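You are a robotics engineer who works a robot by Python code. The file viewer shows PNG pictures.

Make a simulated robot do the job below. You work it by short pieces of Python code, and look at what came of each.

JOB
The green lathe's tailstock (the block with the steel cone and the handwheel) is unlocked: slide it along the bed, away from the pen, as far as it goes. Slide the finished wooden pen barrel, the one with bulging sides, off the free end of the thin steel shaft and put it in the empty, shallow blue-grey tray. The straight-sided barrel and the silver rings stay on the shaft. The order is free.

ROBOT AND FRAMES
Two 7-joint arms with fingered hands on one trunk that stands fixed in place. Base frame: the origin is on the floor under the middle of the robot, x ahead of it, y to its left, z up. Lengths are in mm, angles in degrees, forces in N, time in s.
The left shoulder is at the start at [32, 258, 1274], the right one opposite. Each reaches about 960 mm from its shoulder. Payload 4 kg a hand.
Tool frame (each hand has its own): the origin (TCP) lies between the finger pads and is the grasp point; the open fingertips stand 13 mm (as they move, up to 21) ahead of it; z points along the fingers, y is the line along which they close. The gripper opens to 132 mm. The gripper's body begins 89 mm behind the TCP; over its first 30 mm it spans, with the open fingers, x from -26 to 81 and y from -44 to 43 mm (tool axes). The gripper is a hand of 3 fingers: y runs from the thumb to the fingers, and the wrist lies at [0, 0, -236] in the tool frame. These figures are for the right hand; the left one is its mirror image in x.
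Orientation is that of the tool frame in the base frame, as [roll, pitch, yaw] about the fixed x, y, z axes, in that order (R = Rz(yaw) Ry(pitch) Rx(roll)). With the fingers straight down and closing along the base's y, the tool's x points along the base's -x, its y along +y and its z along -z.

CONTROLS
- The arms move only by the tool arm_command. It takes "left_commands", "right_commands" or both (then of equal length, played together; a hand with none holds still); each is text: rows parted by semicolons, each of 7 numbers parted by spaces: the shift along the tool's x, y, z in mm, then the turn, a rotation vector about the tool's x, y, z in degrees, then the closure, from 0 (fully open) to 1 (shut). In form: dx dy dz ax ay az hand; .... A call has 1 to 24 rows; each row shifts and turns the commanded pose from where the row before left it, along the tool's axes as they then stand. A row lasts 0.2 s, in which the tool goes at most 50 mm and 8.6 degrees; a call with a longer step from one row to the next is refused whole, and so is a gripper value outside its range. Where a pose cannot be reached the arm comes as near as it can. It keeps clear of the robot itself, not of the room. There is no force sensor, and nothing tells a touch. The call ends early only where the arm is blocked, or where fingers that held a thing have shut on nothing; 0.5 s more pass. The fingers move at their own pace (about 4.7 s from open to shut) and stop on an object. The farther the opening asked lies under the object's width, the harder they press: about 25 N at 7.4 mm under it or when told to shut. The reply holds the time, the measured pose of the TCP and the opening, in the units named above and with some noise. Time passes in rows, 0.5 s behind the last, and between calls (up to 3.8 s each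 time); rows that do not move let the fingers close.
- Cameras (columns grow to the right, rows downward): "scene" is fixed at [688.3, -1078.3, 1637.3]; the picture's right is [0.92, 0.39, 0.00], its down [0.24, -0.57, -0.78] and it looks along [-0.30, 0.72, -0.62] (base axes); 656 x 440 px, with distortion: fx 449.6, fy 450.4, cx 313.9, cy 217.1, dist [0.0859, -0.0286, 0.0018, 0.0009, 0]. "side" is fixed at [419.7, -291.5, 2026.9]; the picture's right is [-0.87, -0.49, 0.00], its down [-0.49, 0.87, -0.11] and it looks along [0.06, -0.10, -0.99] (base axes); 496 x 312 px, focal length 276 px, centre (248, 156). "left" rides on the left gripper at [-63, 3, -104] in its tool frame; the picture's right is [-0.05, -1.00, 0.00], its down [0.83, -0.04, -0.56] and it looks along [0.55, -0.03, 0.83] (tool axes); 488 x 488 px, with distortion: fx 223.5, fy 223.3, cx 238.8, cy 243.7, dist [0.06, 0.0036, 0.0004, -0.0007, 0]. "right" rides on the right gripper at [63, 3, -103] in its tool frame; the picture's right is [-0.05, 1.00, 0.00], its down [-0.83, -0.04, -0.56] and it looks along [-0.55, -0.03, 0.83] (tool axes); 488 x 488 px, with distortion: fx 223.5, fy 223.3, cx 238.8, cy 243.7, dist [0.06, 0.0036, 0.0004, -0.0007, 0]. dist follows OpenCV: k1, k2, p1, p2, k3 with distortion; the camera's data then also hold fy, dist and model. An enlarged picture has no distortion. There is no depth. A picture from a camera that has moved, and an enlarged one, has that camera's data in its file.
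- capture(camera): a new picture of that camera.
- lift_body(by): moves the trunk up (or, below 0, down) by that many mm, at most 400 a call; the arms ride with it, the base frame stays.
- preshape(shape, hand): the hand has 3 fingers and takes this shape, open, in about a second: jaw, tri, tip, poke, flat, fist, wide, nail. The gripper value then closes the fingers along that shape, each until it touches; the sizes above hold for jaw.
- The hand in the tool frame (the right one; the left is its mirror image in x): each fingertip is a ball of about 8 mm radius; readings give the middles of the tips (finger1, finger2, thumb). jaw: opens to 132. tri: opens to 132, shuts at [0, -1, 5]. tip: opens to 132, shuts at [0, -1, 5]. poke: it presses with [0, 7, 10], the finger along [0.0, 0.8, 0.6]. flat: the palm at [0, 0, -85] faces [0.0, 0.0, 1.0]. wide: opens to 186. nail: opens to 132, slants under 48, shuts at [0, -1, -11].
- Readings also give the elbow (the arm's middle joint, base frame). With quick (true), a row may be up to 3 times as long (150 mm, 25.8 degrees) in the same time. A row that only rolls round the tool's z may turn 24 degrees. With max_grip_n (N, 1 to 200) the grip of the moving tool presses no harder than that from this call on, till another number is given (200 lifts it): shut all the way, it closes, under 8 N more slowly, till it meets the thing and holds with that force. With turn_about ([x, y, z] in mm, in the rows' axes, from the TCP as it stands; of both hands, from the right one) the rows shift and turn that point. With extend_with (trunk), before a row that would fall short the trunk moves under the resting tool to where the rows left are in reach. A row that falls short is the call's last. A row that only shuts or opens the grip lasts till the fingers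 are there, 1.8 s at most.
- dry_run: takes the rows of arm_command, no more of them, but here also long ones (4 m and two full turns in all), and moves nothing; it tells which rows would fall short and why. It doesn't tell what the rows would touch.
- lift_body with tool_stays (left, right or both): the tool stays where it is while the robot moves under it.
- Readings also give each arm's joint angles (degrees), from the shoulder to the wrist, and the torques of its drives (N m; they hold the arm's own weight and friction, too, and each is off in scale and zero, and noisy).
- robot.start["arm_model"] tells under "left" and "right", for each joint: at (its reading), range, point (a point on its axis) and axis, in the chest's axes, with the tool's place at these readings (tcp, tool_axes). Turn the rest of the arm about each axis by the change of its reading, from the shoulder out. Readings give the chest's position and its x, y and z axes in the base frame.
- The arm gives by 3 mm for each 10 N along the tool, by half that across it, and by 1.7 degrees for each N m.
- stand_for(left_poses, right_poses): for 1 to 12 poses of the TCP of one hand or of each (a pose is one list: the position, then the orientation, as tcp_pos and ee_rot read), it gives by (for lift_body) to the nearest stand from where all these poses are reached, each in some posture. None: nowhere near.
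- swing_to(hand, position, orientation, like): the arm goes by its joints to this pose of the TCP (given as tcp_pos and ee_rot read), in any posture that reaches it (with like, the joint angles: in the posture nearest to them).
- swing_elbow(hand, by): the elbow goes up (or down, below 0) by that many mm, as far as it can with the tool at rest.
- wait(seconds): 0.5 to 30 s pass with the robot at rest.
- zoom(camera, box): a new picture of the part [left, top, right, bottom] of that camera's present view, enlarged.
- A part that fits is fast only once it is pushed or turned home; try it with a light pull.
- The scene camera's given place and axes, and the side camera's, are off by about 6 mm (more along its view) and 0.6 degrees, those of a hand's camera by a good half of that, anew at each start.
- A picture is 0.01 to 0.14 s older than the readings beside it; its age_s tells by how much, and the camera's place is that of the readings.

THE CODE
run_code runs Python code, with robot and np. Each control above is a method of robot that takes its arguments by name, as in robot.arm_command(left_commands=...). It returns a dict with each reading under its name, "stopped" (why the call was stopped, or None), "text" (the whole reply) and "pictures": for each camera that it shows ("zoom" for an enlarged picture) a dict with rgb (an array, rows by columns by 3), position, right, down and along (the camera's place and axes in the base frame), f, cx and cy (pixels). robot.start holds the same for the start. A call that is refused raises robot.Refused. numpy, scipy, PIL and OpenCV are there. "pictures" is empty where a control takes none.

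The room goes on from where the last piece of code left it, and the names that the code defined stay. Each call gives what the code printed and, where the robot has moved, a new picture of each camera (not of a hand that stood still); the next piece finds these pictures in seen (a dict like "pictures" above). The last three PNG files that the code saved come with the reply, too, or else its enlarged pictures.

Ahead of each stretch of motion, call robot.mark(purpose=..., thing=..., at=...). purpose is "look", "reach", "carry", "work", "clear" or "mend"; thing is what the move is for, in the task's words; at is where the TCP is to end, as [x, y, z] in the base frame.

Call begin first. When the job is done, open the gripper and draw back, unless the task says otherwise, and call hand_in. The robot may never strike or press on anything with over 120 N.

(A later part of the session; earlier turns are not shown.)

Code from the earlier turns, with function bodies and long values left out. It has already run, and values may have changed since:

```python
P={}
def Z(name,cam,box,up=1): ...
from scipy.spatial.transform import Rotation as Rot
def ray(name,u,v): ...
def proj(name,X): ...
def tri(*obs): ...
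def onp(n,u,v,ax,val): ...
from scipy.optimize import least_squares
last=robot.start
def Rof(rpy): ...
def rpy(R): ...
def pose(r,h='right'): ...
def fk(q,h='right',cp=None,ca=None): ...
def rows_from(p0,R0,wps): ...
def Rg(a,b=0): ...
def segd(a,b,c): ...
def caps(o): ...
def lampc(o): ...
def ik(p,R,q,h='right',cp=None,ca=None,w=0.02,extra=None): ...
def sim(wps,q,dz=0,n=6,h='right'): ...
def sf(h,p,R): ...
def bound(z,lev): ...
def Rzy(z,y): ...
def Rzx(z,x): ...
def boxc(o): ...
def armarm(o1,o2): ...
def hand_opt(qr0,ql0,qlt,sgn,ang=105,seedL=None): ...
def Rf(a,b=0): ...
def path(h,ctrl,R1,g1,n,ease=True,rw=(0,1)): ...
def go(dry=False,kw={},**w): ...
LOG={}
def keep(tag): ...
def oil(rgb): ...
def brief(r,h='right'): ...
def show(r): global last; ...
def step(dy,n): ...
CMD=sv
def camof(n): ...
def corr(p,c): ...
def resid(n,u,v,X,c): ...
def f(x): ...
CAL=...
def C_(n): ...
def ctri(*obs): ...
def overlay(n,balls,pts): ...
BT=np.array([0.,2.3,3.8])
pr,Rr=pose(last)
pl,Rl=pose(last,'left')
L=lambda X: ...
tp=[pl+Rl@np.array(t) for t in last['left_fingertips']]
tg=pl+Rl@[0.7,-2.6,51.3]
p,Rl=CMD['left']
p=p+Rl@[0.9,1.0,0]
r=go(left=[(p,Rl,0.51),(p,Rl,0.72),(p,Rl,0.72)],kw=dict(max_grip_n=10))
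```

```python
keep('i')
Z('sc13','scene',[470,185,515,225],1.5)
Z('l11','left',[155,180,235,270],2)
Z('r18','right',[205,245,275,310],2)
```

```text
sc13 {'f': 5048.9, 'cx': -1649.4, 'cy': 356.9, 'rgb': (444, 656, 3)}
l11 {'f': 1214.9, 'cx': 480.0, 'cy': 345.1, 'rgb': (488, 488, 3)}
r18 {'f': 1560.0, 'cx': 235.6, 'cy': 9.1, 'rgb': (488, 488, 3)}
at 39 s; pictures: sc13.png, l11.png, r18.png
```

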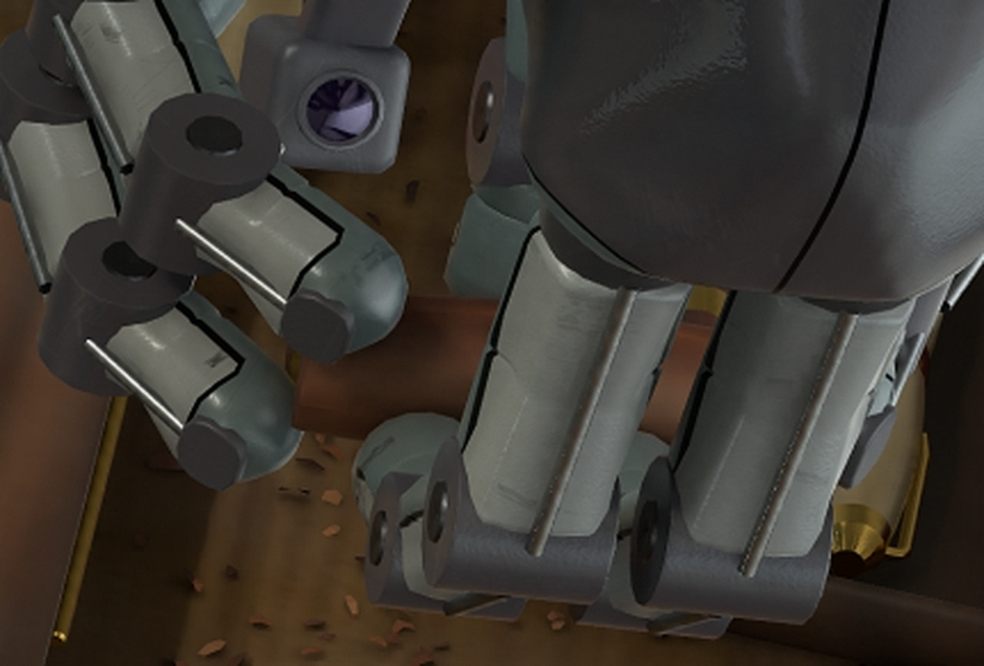

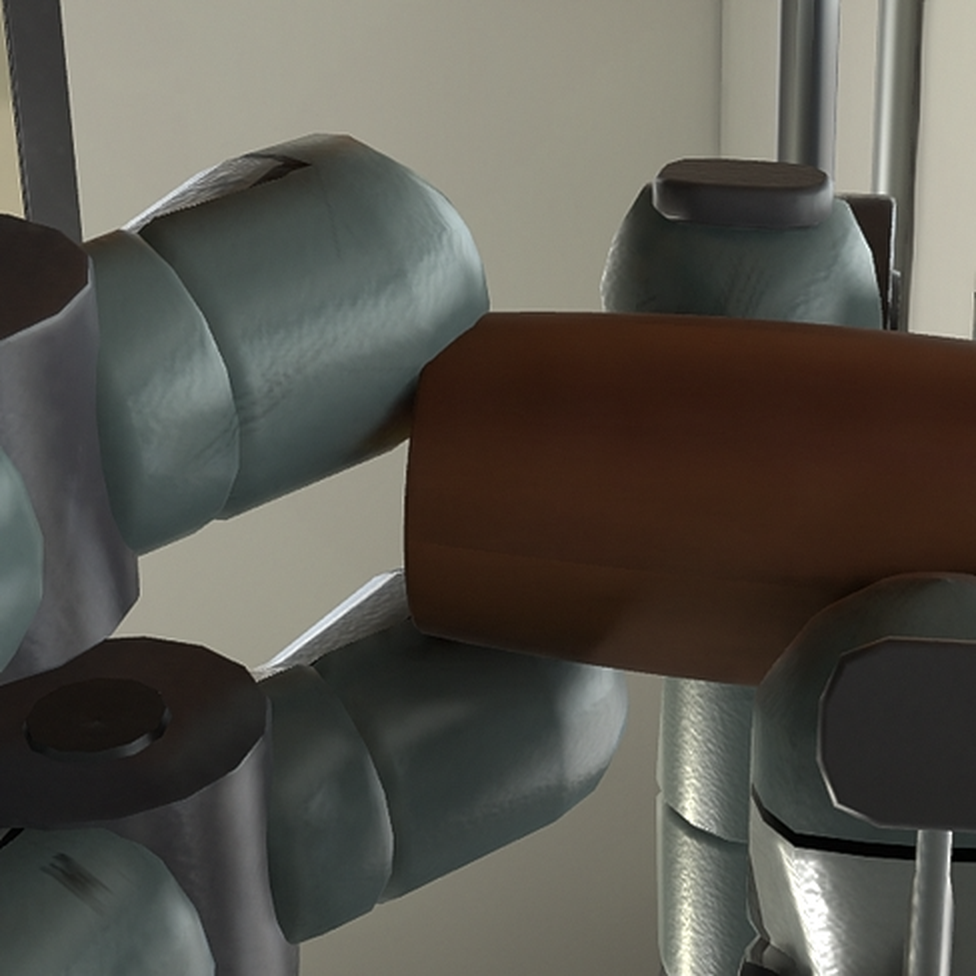

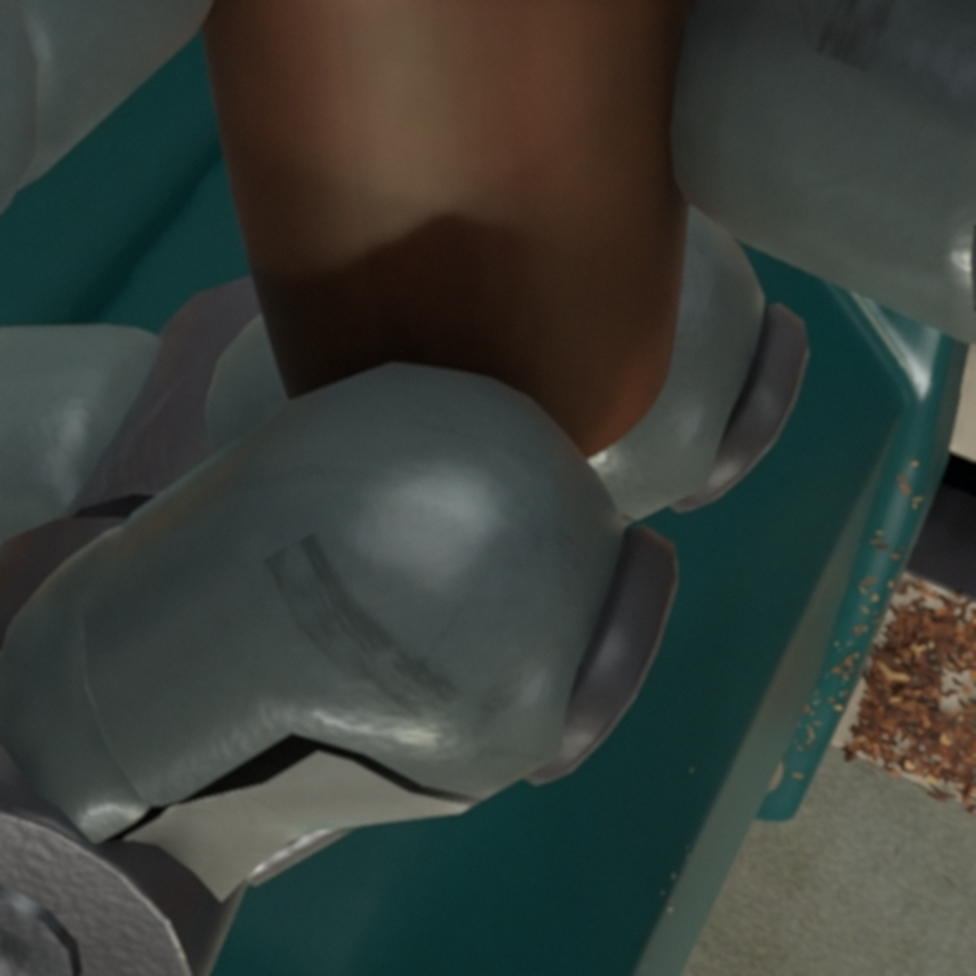

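```python
def bmask():
    z=robot.zoom(camera='left',box=[150,140,330,320])['pictures']['zoom'];a=z['rgb'].astype(float)
    m=(a[...,0]>1.35*a[...,1])&(a[...,0]>22);m[:150]=0;m[330:]=0
    ys,xs=np.nonzero(m);lo,hi=np.percentile(xs,[0.5,99.5])
    return np.array([lo,ys[xs<lo+30].mean(),hi,ys[xs>hi-30].mean()])
m0=bmask();print(m0)
p,Rr=CMD['right']
robot.mark(purpose='clear',thing='finished wooden pen barrel',at=(p-70*Rr[:,2]).tolist())
r=go(right=[(p,Rr,1.0)]*2,kw=dict(max_grip_n=2));brief(r);brief(r,'left')
m1=bmask();print(m1)
if np.abs(m1-m0).max()<8:
    r=go(right=[(p,Rr,0.72)]);brief(r);brief(r,'left');print(bmask())
Z('l12','left',[150,140,330,320],2)
Z('r19','right',[130,90,330,330],2)
```

```text
[103.  228.9 369.  246.5]
right err [ 0.  -0.4  0.1] [-0.1 -0.  -0.1]
stopped None lamp 99.11280876894557 box 132.37171224258012
39.7 [740.1, -261.2, 1085.2] [-154.9, -0.1, 11.5] 16.5 [[11.4, 15.1, 4.6], [-12.1, 15.9, 5.5], [-0.1, -16.9, 4.3]] [135.9, -5.6, 133.7, 50.0, 59.5, 101.8, -129.5] [25.42, -0.93, -3.83, -7.22, 1.34, 0.13, 0.01] [382.7, -246.0, 1288.2]
39.7 [738.5, -258.4, 1082.9] [-179.6, -80.7, -78.7] 45.6 [[-11.7, 33.8, 5.2], [12.3, 26.2, 3.2], [0.6, -30.8, 4.2]] [88.6, -1.4, -67.7, 46.1, -49.0, 37.7, 21.1] [18.19, -2.3, 5.3, 3.25, 1.06, 0.19, -0.01] [412.6, 217.1, 1047.8]
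[103.  225.7 369.  246.7]
right err [ 0.1 -0.3  0.2] [-0.1 -0.  -0.1]
stopped None lamp 99.37678353847485 box 131.79697209953954
41.0 [740.2, -261.1, 1085.3] [-154.9, -0.1, 11.5] 37.5 [[12.2, 25.7, 4.7], [-12.7, 26.8, 4.9], [0.1, -27.2, 3.6]] [135.8, -5.6, 133.8, 49.9, 59.6, 101.9, -129.5] [25.93, -1.2, -4.0, -6.3, 1.01, 0.28, -0.05] [385.2, -247.6, 1283.1]
41.0 [738.3, -258.5, 1082.8] [-179.7, -80.7, -78.7] 44.8 [[-11.5, 34.0, 4.7], [12.3, 26.2, 3.2], [0.6, -30.8, 4.2]] [88.5, -1.4, -67.7, 46.1, -49.0, 37.7, 21.1] [18.77, -1.41, 5.66, 2.83, 1.0, -0.33, 0.02] [412.6, 217.1, 1047.8]
[100.  223.6 366.  247.4]
l12 {'f': 611.7, 'cx': 240.5, 'cy': 280.5, 'rgb': (488, 488, 3)}
r19 {'f': 463.4, 'cx': 261.3, 'cy': 310.4, 'rgb': (488, 488, 3)}
at 41 s; pictures: scene, right, side, l12.png, r19.png
```

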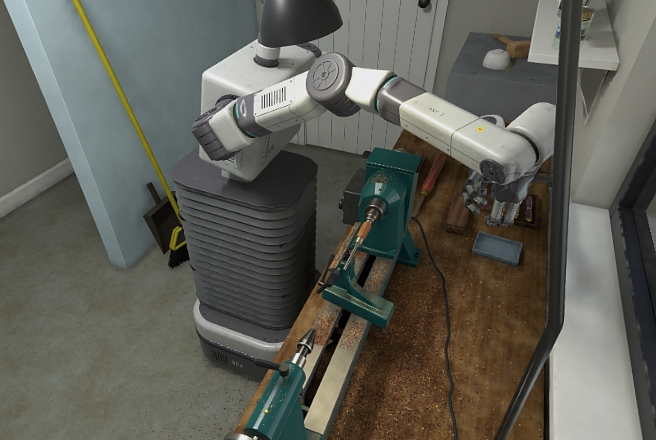

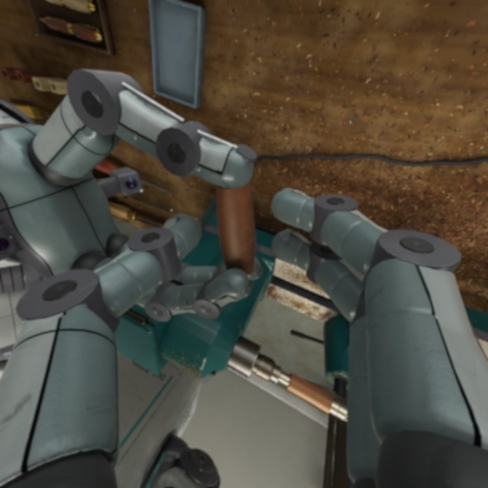

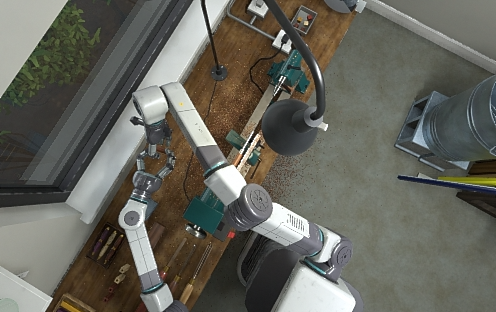

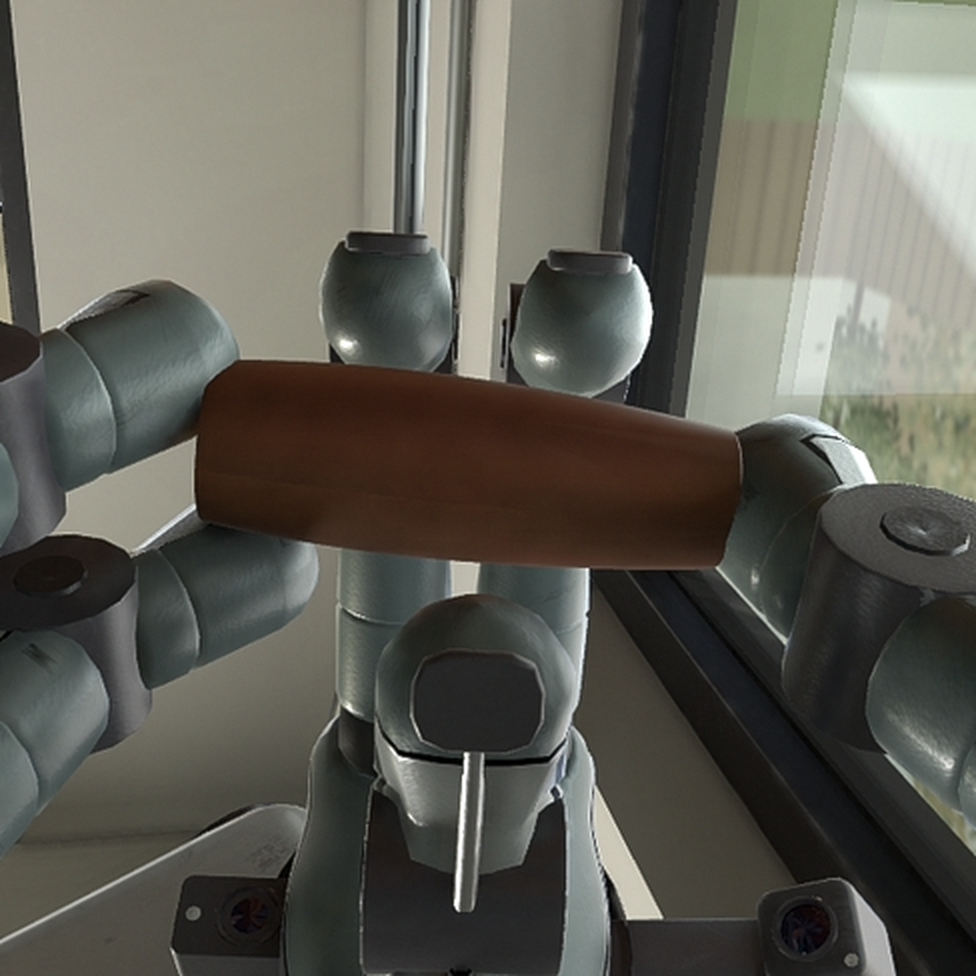

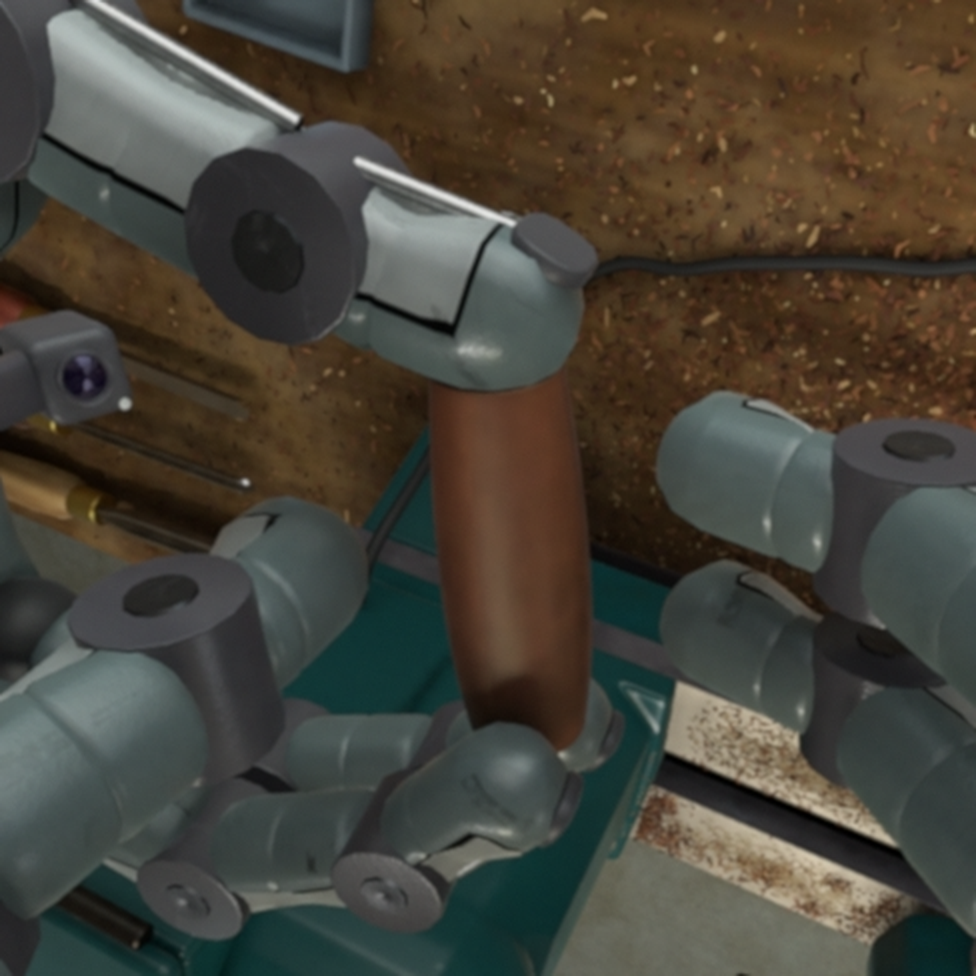

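```python
keep('j')
Z('r20','right',[125,0,235,115],2)
Z('sc14','scene',[465,225,530,270],1.5)
T0=[]
for a,b in [((372,370),(531,315)),((628,440),(399,220)),((601,558),(474,118)),((329,477),(611,211))]:
    X,e=ctri(('sc3',*a),('sd3',*b));T0.append(X);print(X,e)
T0=np.array(T0);print(T0.mean(0))
```

```text
r20 {'f': 1023.8, 'cx': 503.5, 'cy': 1053.4, 'rgb': (488, 488, 3)}
sc14 {'f': 4477.8, 'cx': -1471.8, 'cy': -75.4, 'rgb': (444, 656, 3)}
[733.5  54.9 775.3] [0.4 0.4]
[850.   44.2 778.4] [0.4 0.4]
[843.5 -42.4 776.2] [0.9 0.9]
[723.6 -34.9 776.7] [1. 1.]
[787.6   5.4 776.7]
at 41 s; pictures: r20.png, sc14.png
```

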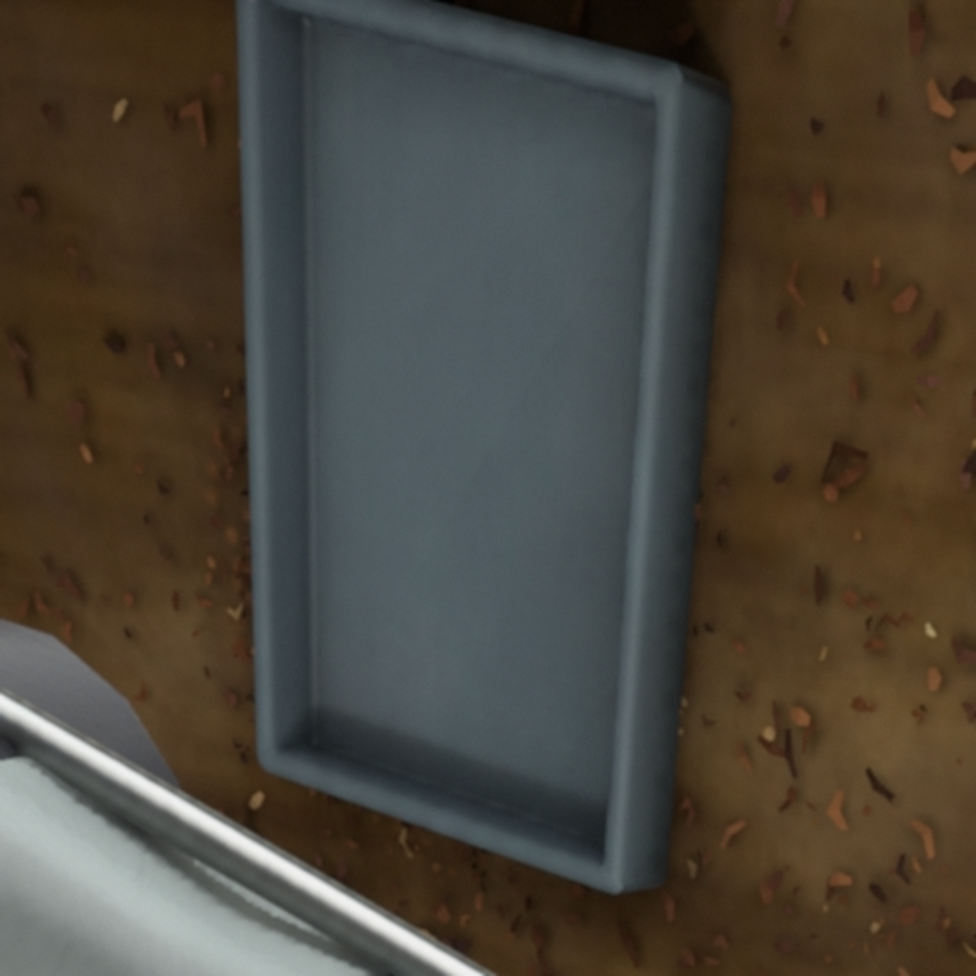

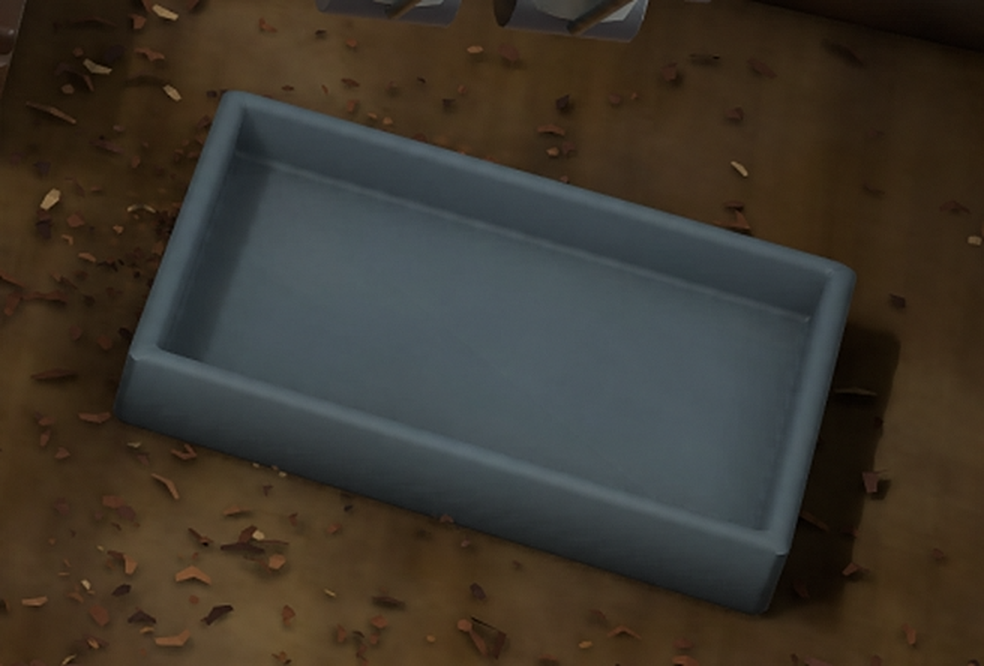

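```python
def remount(n,r):
    h=camof(n);p_,R_=pose(r,h)
    P[n]=dict(P[n]);P[n]['position']=p_+R_@([64.4,2.4,-103.4] if h=='right' else [-63,3,-104])
remount('r20',last)
TI=[]
for ob in ([('sc14',242,108),('r20',274,753),('sd3',530,304)],[('sc14',827,277),('r20',262,3),('sd3',410,218)],[('sc14',767,533),('r20',656,98),('sd3',476,129)],[('sc14',160,346),('r20',604,864),('sd3',600,213)]):
    X,e=ctri(*ob);TI.append(X);print(X,e)
TI=np.array(TI);print(TI.mean(0),np.linalg.norm(TI[1]-TI[0]),np.linalg.norm(TI[3]-TI[0]),np.degrees(np.arctan2(*(TI[1]+TI[2]-TI[0]-TI[3])[[1,0]])))
print('floor',onp(C_('sc14'),237,155,1,TI[0][1]-0.5),onp(C_('r20'),313,745,1,TI[0][1]-0.5),onp(C_('sc14'),808,321,1,TI[1][1]-0.5))
print('bench',onp(C_('sc14'),764,614,1,TI[2][1]-4))
def Rtray(psi,th,ph=0):
    R=Rzy([0,-np.sin(np.radians(th)),-np.cos(np.radians(th))],[-1,0,0])
    return Rot.from_euler('z',psi,degrees=True).as_matrix()@Rot.from_euler('y',-ph,degrees=True).as_matrix()@R
TC=TI.mean(0)
qL=np.array(last['left_joint angles'])
for psi,th,ph in ((5,20,0),(8,25,0),(10,20,0),(5,20,3),(5,25,2),(10,15,2)):
    R=Rtray(psi,th,ph);p=np.array([TC[0],TC[1],772])-4.5*R[:,2]
    q,e=ik(p,R,np.array([90,3,-84,29,-96,64,26.]),'left');o=fk(q,'left')
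    d=robot.dry_run(left_commands=rows_from(*CMD['left'],[(p+[0,0,60],R,0.72),(p,R,0.72)]))
    print(psi,th,ph,q,round(e,1),np.linalg.norm(o[2][5]-o[2][1]).round(),d['text'].split('\n')[0])
```

```text
[738.   48.5 775.7] [2.1 2.  0.5]
[846.8  40.  774.8] [2.  2.8 1.9]
[841.3 -36.2 771.7] [2.3 3.5 2.6]
[731.2 -29.4 773.8] [2.4 2.9 1.8]
[789.3   5.7 774. ] 109.12893856332678 78.17665001861624 -3.9884672207652017
floor [737.8  48.  765.9] [740.3  48.  762. ] [845.7  39.5 766.1]
bench [844.8 -40.2 759. ]
5 20 0 [  95.1   -6.6 -147.     7.7  -14.4   70.1   10.1] 6.1 717.0 left hand would fall short: row 2 (row 2: joint 4 at its end (1 is at the shoulder); short by 50.0 mm and 0.0 degrees; another posture of the arm reaches the last pose; with extend_with the robot looks for a place from which the rows are in reach)
8 25 0 [ 90.   -5.9 -73.    3.2 -84.   71.7  10.5] 0.1 715.0 every row is in reach
10 20 0 [ 91.5  -7.9 -83.4   2.  -79.   72.2  15.1] 2.3 715.0 every row is in reach
5 20 3 [ 90.6  -5.  -76.2   7.9 -87.4  71.3  12.5] 0.0 713.0 every row is in reach
5 25 2 [ 89.2  -2.8 -73.6   9.4 -84.5  70.9  10.1] 0.0 713.0 every row is in reach
10 15 2 [ 92.4  -9.5 -78.1   2.  -90.2  72.4  18.1] 2.4 715.0 every row is in reach
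at 41 s; pictures: scene, side
```

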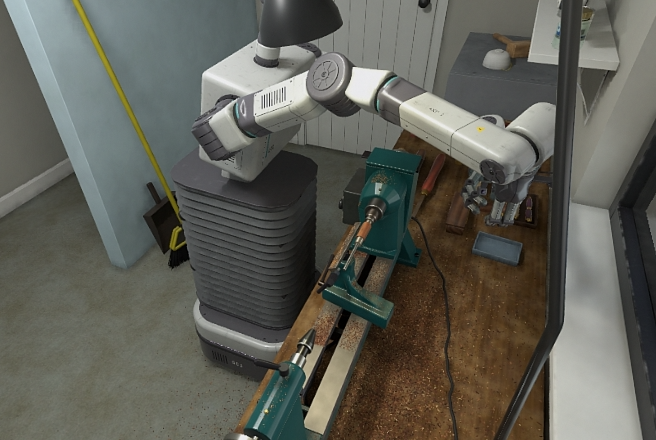

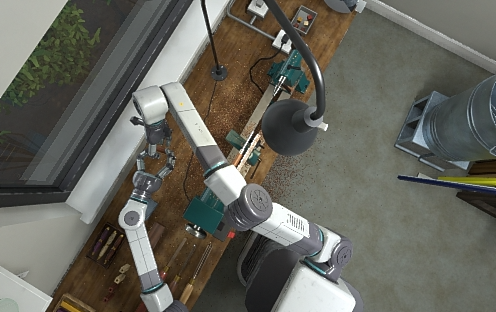

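```python
CMD['left']=pose(last,'left');CMD['right']=pose(last)
p=CMD['left'][0];pr,Rr=CMD['right']
R1=Rtray(5,22);E=np.array([768,0,905.])
wl=path('left',[p+70*Rr[:,2],[755,-60,960],E],R1,0.72,15,rw=(0.15,1))
wr=path('right',[[660,-335,1105]],Rr,0.3,12);wr=[(pr,Rr,0.72)]*3+wr
for w in wl[:5]: print(Rr.T@(w[0]-p))
d=go(True,left=wl,right=wr)
if 'every row' in d['text']:
    robot.mark(purpose='carry',thing='finished wooden pen barrel',at=[789,6,779])
    r=go(left=wl,right=wr);brief(r);brief(r,'left');m=bmask();print(m)
    if not r['stopped'] and abs(m[0]-100)<8:
        r=robot.lift_body(by=-60);show(r);print(r['text'])
    Z('l13','left',[130,90,350,310],2)
```

```text
[ 0.1 -0.3  6.4]
[ 1.3 -2.8 20. ]
[ 4.1 -8.8 38.3]
[  8.4 -17.8  57.7]
[ 13.7 -29.1  78.1]
every row is in reach
left fingertips at the last pose, as now bent (base frame): [[734.0, 7.0, 897.0], [743.0, -15.0, 907.0], [799.0, 2.0, 902.0]]
right fingertips at the last pose, as now bent (base frame): [[674.0, -354.0, 1089.0], [651.0, -360.0, 1089.0], [653.0, -310.0, 1113.0]]
left err [0.4 0.3 0.7] [ 0.  -0.2  0.2]
right err [-0.5 -0.5 -1. ] [0. 0. 0.]
stopped None lamp 78.12966211581909 box 155.96028023745419
45.2 [659.5, -335.5, 1104.0] [-154.9, -0.1, 11.5] 90.1 [[12.1, 53.8, 5.0], [-12.5, 53.8, 5.3], [0.5, -55.4, 3.8]] [147.6, -7.8, 130.4, 72.5, 52.5, 100.9, -144.9] [22.5, -2.07, -5.4, -6.6, 1.02, 0.35, -0.09] [343.7, -235.8, 1342.7]
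45.2 [768.4, 0.3, 905.7] [-179.8, -22.0, -84.9] 44.9 [[-11.5, 34.0, 4.7], [12.3, 25.4, 4.8], [0.6, -30.8, 4.2]] [103.5, 7.7, -94.3, 32.6, -67.0, 76.8, 27.3] [20.34, 2.57, 4.34, -0.6, 1.32, -0.09, 0.05] [426.9, 273.8, 1121.3]
[ 12.  209.3 483.  190.8]
l13 {'f': 503.9, 'cx': 241.1, 'cy': 338.4, 'rgb': (488, 488, 3)}
at 45 s; pictures: scene, right, left, side, l13.png
```

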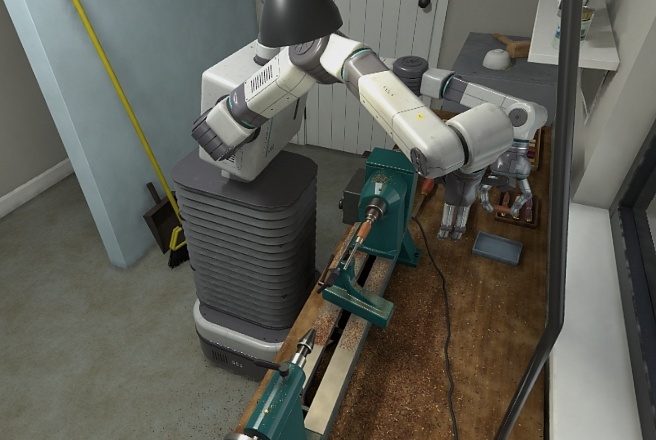

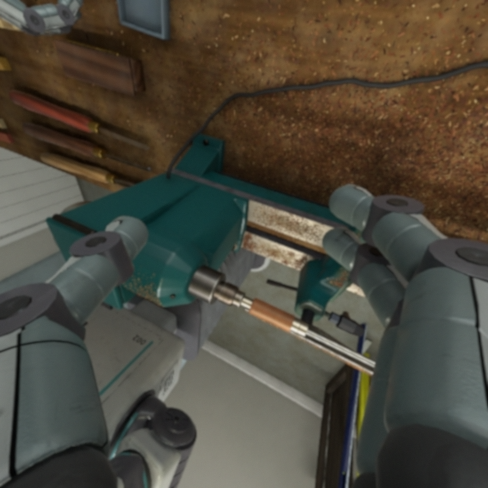

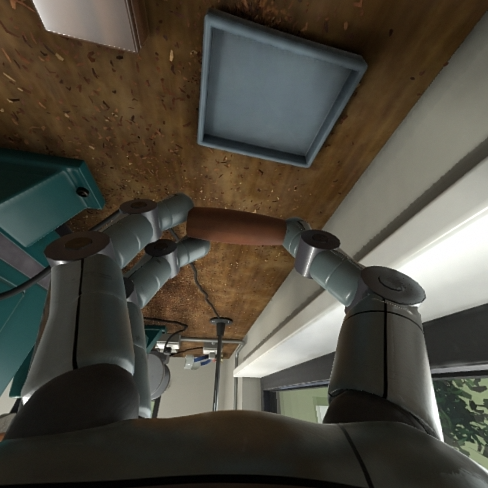

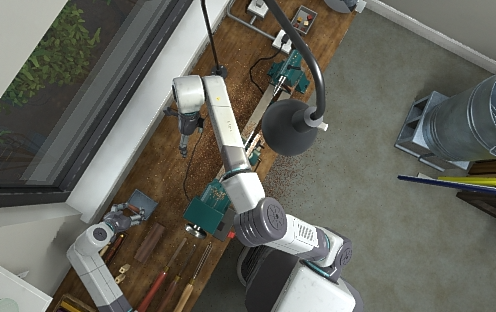

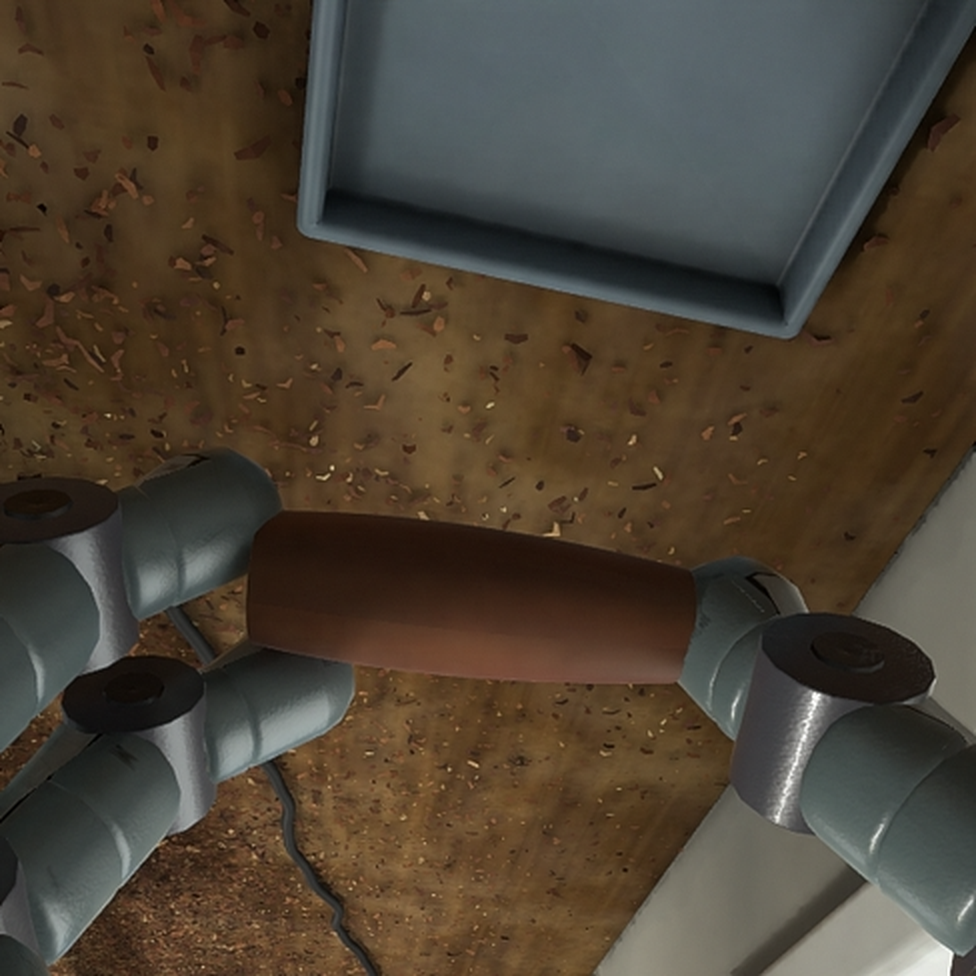

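```python
keep('k')
Z('l14','left',[190,0,375,180],2);remount('l14',last)
robot.mark(purpose='carry',thing='finished wooden pen barrel',at=[789,6,779])
r=robot.lift_body(by=-60);show(r);print(r['text'])
Z('l15','left',[160,0,420,260],2);remount('l15',last)
Z('sc15','scene',[455,195,545,275],1.5)
```

```text
l14 {'f': 601.6, 'cx': 130.2, 'cy': 632.0, 'rgb': (488, 488, 3)}
time: 46.5
left_tcp_pos: [767.2, 0.3, 850.3]
left_ee_rot: [-179.8, -22.0, -84.9]
left_finger_gap: 44.9
left_shape: jaw
left_fingertips: [[-11.5, 34.0, 4.7], [12.3, 25.4, 4.8], [0.6, -30.8, 4.2]]
left_joint angles: [107.1, 14.4, -84.2, 46.6, -77.4, 79.0, 35.8]
left_joint torques: [18.49, 0.74, 5.5, 0.4, 1.38, -0.25, 0.01]
left_elbow: [454.1, 313.3, 1038.3]
right_tcp_pos: [657.0, -336.9, 1047.5]
right_ee_rot: [-155.0, -0.4, 11.5]
right_finger_gap: 90.1
right_shape: jaw
right_fingertips: [[12.1, 53.8, 5.0], [-12.5, 53.8, 5.3], [0.5, -55.4, 3.8]]
right_joint angles: [153.6, -14.9, 121.5, 81.0, 57.0, 105.6, -151.6]
right_joint torques: [20.45, -1.15, -6.31, -6.35, 1.01, 0.3, -0.02]
right_elbow: [367.5, -199.1, 1271.2]
trunk travel left (down, up): [-102.0, 359.0]
chest position: [86.1, -1.2, 1058.1]
chest axes: [[0.9445, 0.0001, -0.3285], [0.0, 1.0, 0.0003], [0.3285, -0.0003, 0.9445]]
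l15 {'f': 431.3, 'cx': 150.6, 'cy': 448.7, 'rgb': (488, 488, 3)}
sc15 {'f': 2524.5, 'cx': -699.3, 'cy': 123.1, 'rgb': (444, 656, 3)}
at 47 s; pictures: scene, right, left, side, l14.png, l15.png, sc15.png
```

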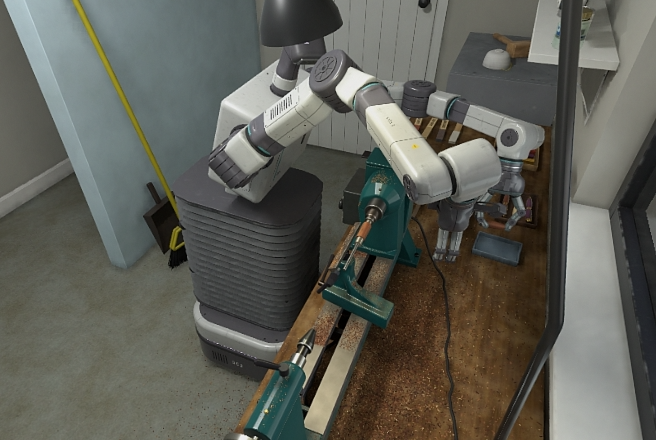

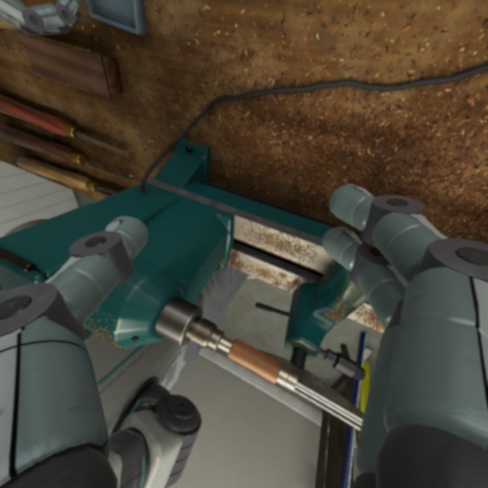

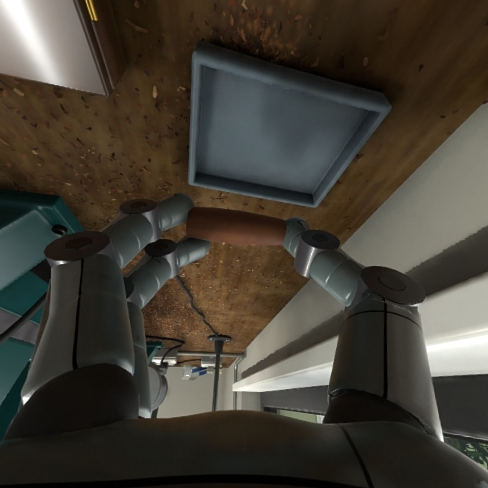

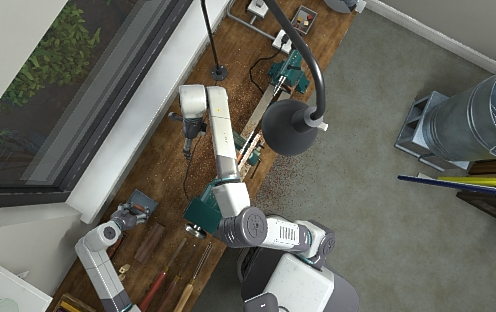

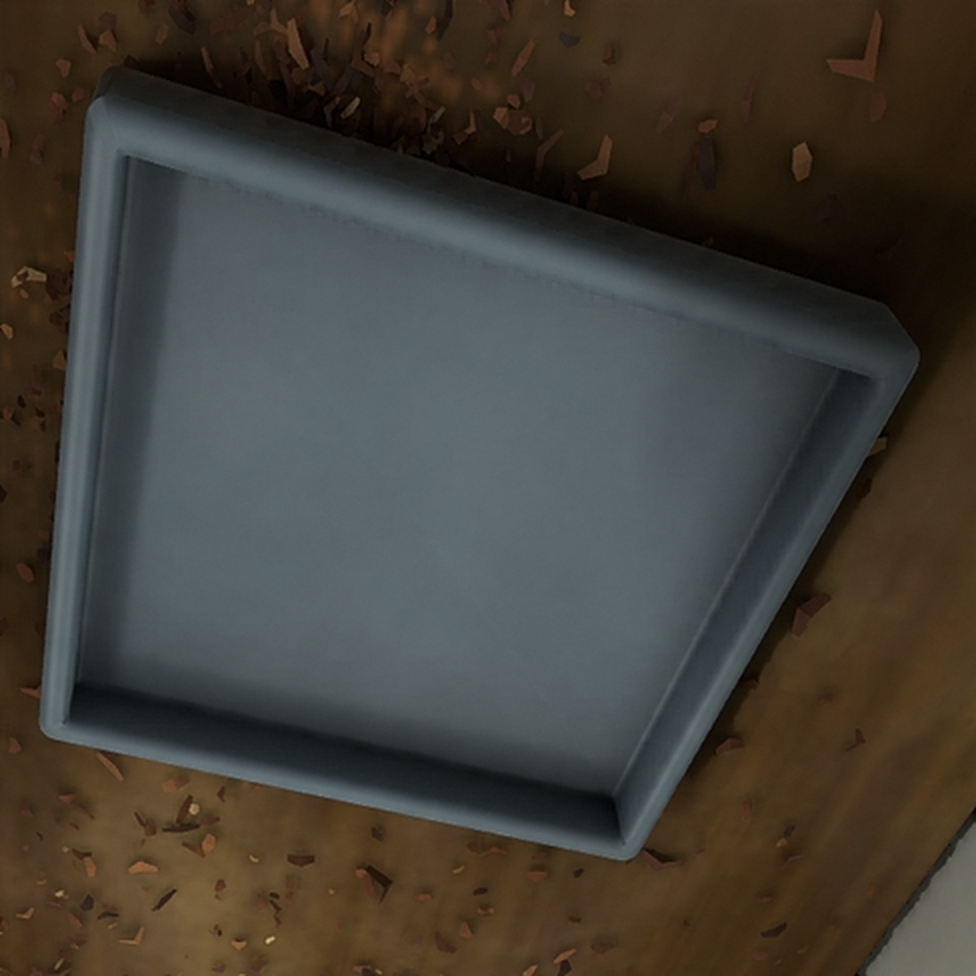

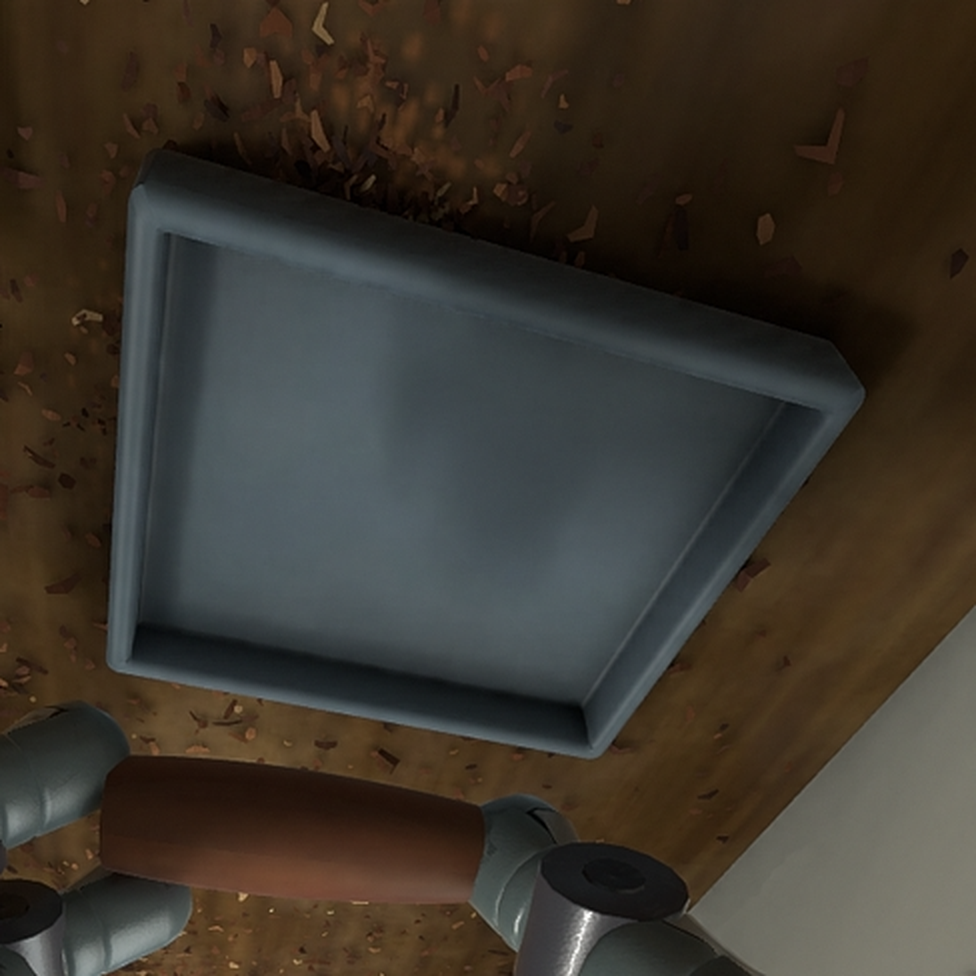

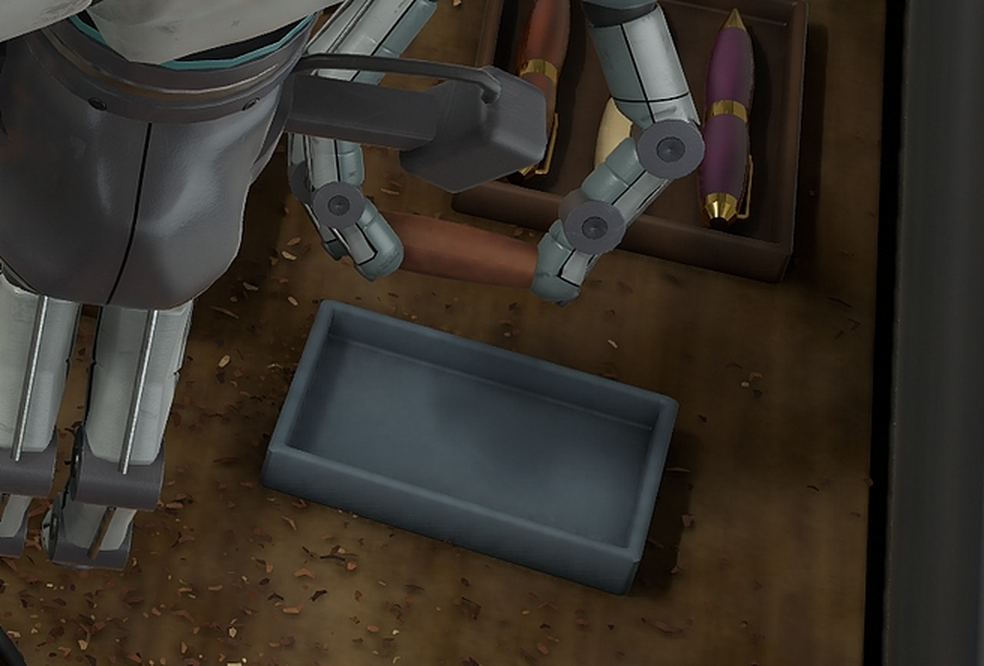

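```python
keep('m')
rim={0:[('l14',120,153),('l15',163,231),('sc14',242,108),('sd3',530,304),('r20',274,753)],
1:[('l14',876,379),('l15',823,411),('sc14',827,277),('sd3',410,218)],
2:[('l14',622,841),('l15',589,745),('sc14',767,533),('sd3',476,129),('r20',656,98)],
3:[('l14',67,720),('l15',130,657),('sc14',160,346),('sd3',600,213),('r20',604,864)]}
flo={2:[('l14',615,797),('l15',582,707)],3:[('l14',76,683),('l15',139,623)],0:[('sc14',237,155),('r20',313,745)],1:[('sc14',808,321)]}
for k in rim: print(k,ctri(*rim[k][:2])[0],ctri(*rim[k][:3])[0],*ctri(*rim[k]))
for k in (2,3): print('floor',ctri(*flo[k]))
print('chip',ctri(('l14',801,160),('l15',765,229)),ctri(('l14',801,160),('l15',765,229),('sc14',740,169)))
SG=np.array([[-1,1],[1,1],[1,-1],[-1,-1]])
def cor(x,k,z):
    c,s=np.cos(x[2]),np.sin(x[2]);a,b=SG[k]*x[3:5];return np.array([x[0]+c*a-s*b,x[1]+s*a+c*b,z])
for use in (('l14','l15'),('l14','l15','sc14'),('l14','l15','sc14','sd3','r20')):
    def ff(x):
        e=[]
        for D,z in((rim,x[5]),(flo,x[6])):
            for k in D:
                for n,u,v in D[k]:
                    if n in use: e.append(resid(n,u,v,cor(x,k,z),CAL[camof(n)]))
        return np.concatenate(e)
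    s=least_squares(ff,[789,6,-0.07,55,39,775,762]);print(use,s.x,np.degrees(s.x[2]),s.cost)
pl,Rl=pose(last,'left');tp=[pl+Rl@np.array(t) for t in last['left_fingertips']]
overlay('sc15',[(t,8) for t in tp],[cor(s.x,k,s.x[5]) for k in range(4)])
qL=np.array(last['left_joint angles'])
for psi,th,ph in ((0,10,0),(0,12,0),(2,8,0),(2,10,1)):
    R=Rtray(psi,th,ph);p=np.array([790,6,773])-4.5*R[:,2]
    q,e=ik(p,R,qL,'left');o=fk(q,'left')
    d=robot.dry_run(left_commands=rows_from(pl,Rl,[(p+[0,0,30],R,0.72),(p,R,0.72)]))
    print(psi,th,ph,q,round(e,1),np.linalg.norm(o[2][5]-o[2][1]).round(),d['text'].split('\n')[0])
```

```text
0 [740.   53.  796.1] [737.6  47.7 777.7] [738.1  47.6 776.7] [1.2 1.2 2.  0.8 2.1]
1 [848.3  37.2 774.2] [846.1  38.6 778.3] [845.4  38.8 778.4] [1.8 1.2 0.7 1.8]
2 [839.1 -39.2 779.6] [840.  -40.4 778.1] [840.1 -40.  777.3] [1.2 2.2 0.6 4.5 3.8]
3 [732.6 -26.5 783.8] [731.5 -30.8 778. ] [731.3 -31.3 776.5] [1.5 1.3 1.6 2.9 3.1]
floor (array([837.8, -36.2, 770.2]), array([1.6, 1.6]))
floor (array([733.2, -24.9, 774.6]), array([1., 1.]))
chip (array([830.5,  55.8, 760.2]), array([1.2, 1.2])) (array([824.3,  60.4, 780.4]), array([0.2, 3.6, 3.7]))
('l14', 'l15') [788.1   6.3  -0.1  52.7  38.4 782.6 770.5] -4.774826802345096 69.30839532931718
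('l14', 'l15', 'sc14') [788.9   4.1  -0.1  54.   39.3 778.5 766.2] -4.74413596761393 77.82051105440952
('l14', 'l15', 'sc14', 'sd3', 'r20') [789.6   3.2  -0.1  54.5  39.7 776.6 764.3] -4.704232939873333 155.70860868874252
0 10 0 [105.2  -1.4 -90.4  21.  -81.9  82.6  21.5] 0.0 703.0 every row is in reach
0 12 0 [104.7   0.3 -89.5  23.  -81.   81.7  21.5] 0.0 701.0 every row is in reach
2 8 0 [105.6  -2.7 -91.3  19.7 -82.8  83.2  23.7] 0.0 705.0 every row is in reach
2 10 1 [105.3   0.7 -90.6  25.2 -82.5  81.1  25.5] 0.0 698.0 every row is in reach
at 47 s; pictures: scene, side, sc15_o.png
```

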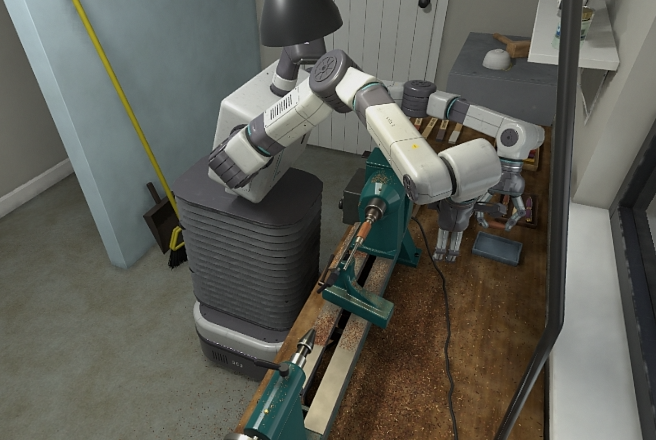

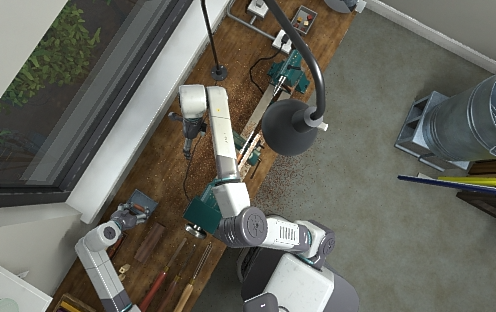

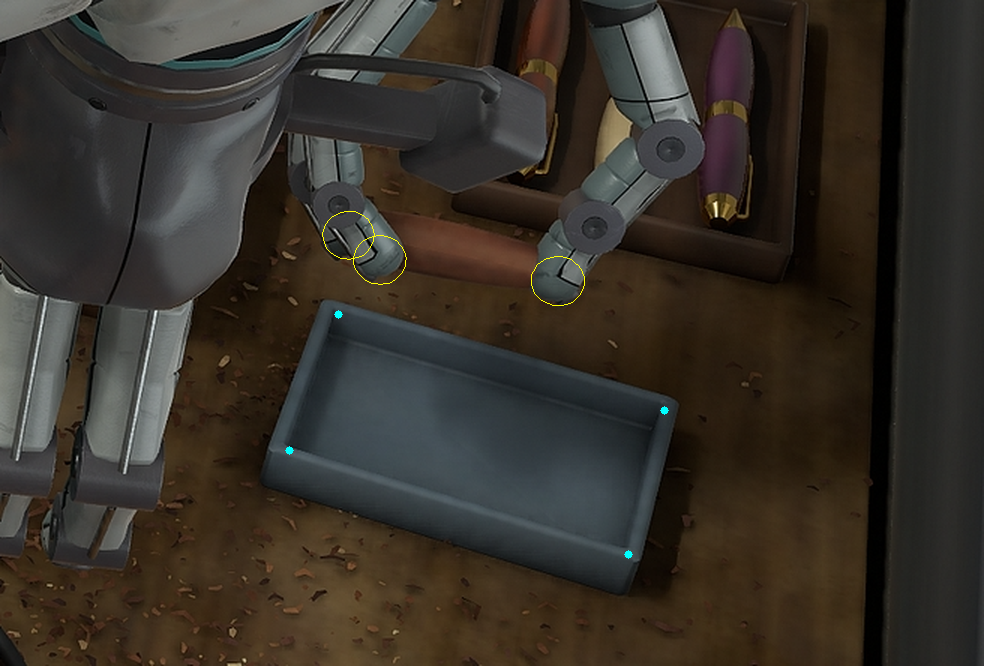

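```python
CMD['left']=pose(last,'left');CMD['right']=pose(last)
R2=Rtray(-1,10);TP=np.array([790,5,786.])
robot.mark(purpose='carry',thing='finished wooden pen barrel',at=TP.tolist())
# the commanded pose may lie up to 5 mm under the measured one after the trunk move
wl=path('left',[[789,5,830],TP+[-1,0,5]],R2,0.72,7,rw=(0,0.8))
r=go(left=wl);brief(r,'left')
Z('l16','left',[110,80,370,340],2);remount('l16',last)
Z('sc16','scene',[465,220,530,270],1.5)
Z('r21','right',[50,0,170,100],2)
```

```text
left err [ 1.7  0.3 -3.8] [0.3 0.4 0. ]
stopped None lamp 140.2574301930717 box 108.61955243536724
49.0 [790.7, 5.3, 787.2] [179.6, -9.7, -90.9] 44.3 [[-11.5, 34.0, 4.7], [12.3, 25.8, 4.9], [-0.2, -29.9, 4.3]] [106.3, -0.9, -90.5, 22.1, -81.5, 83.9, 21.3] [20.12, 1.68, 3.73, -0.03, 1.17, -0.03, 0.05] [457.0, 220.4, 1029.6]
l16 {'f': 428.4, 'cx': 241.4, 'cy': 305.0, 'rgb': (488, 488, 3)}
sc16 {'f': 4035.8, 'cx': -1294.3, 'cy': -24.2, 'rgb': (444, 656, 3)}
r21 {'f': 963.0, 'cx': 763.8, 'cy': 1011.9, 'rgb': (488, 488, 3)}
at 49 s; pictures: scene, left, side, l16.png, sc16.png, r21.png
```

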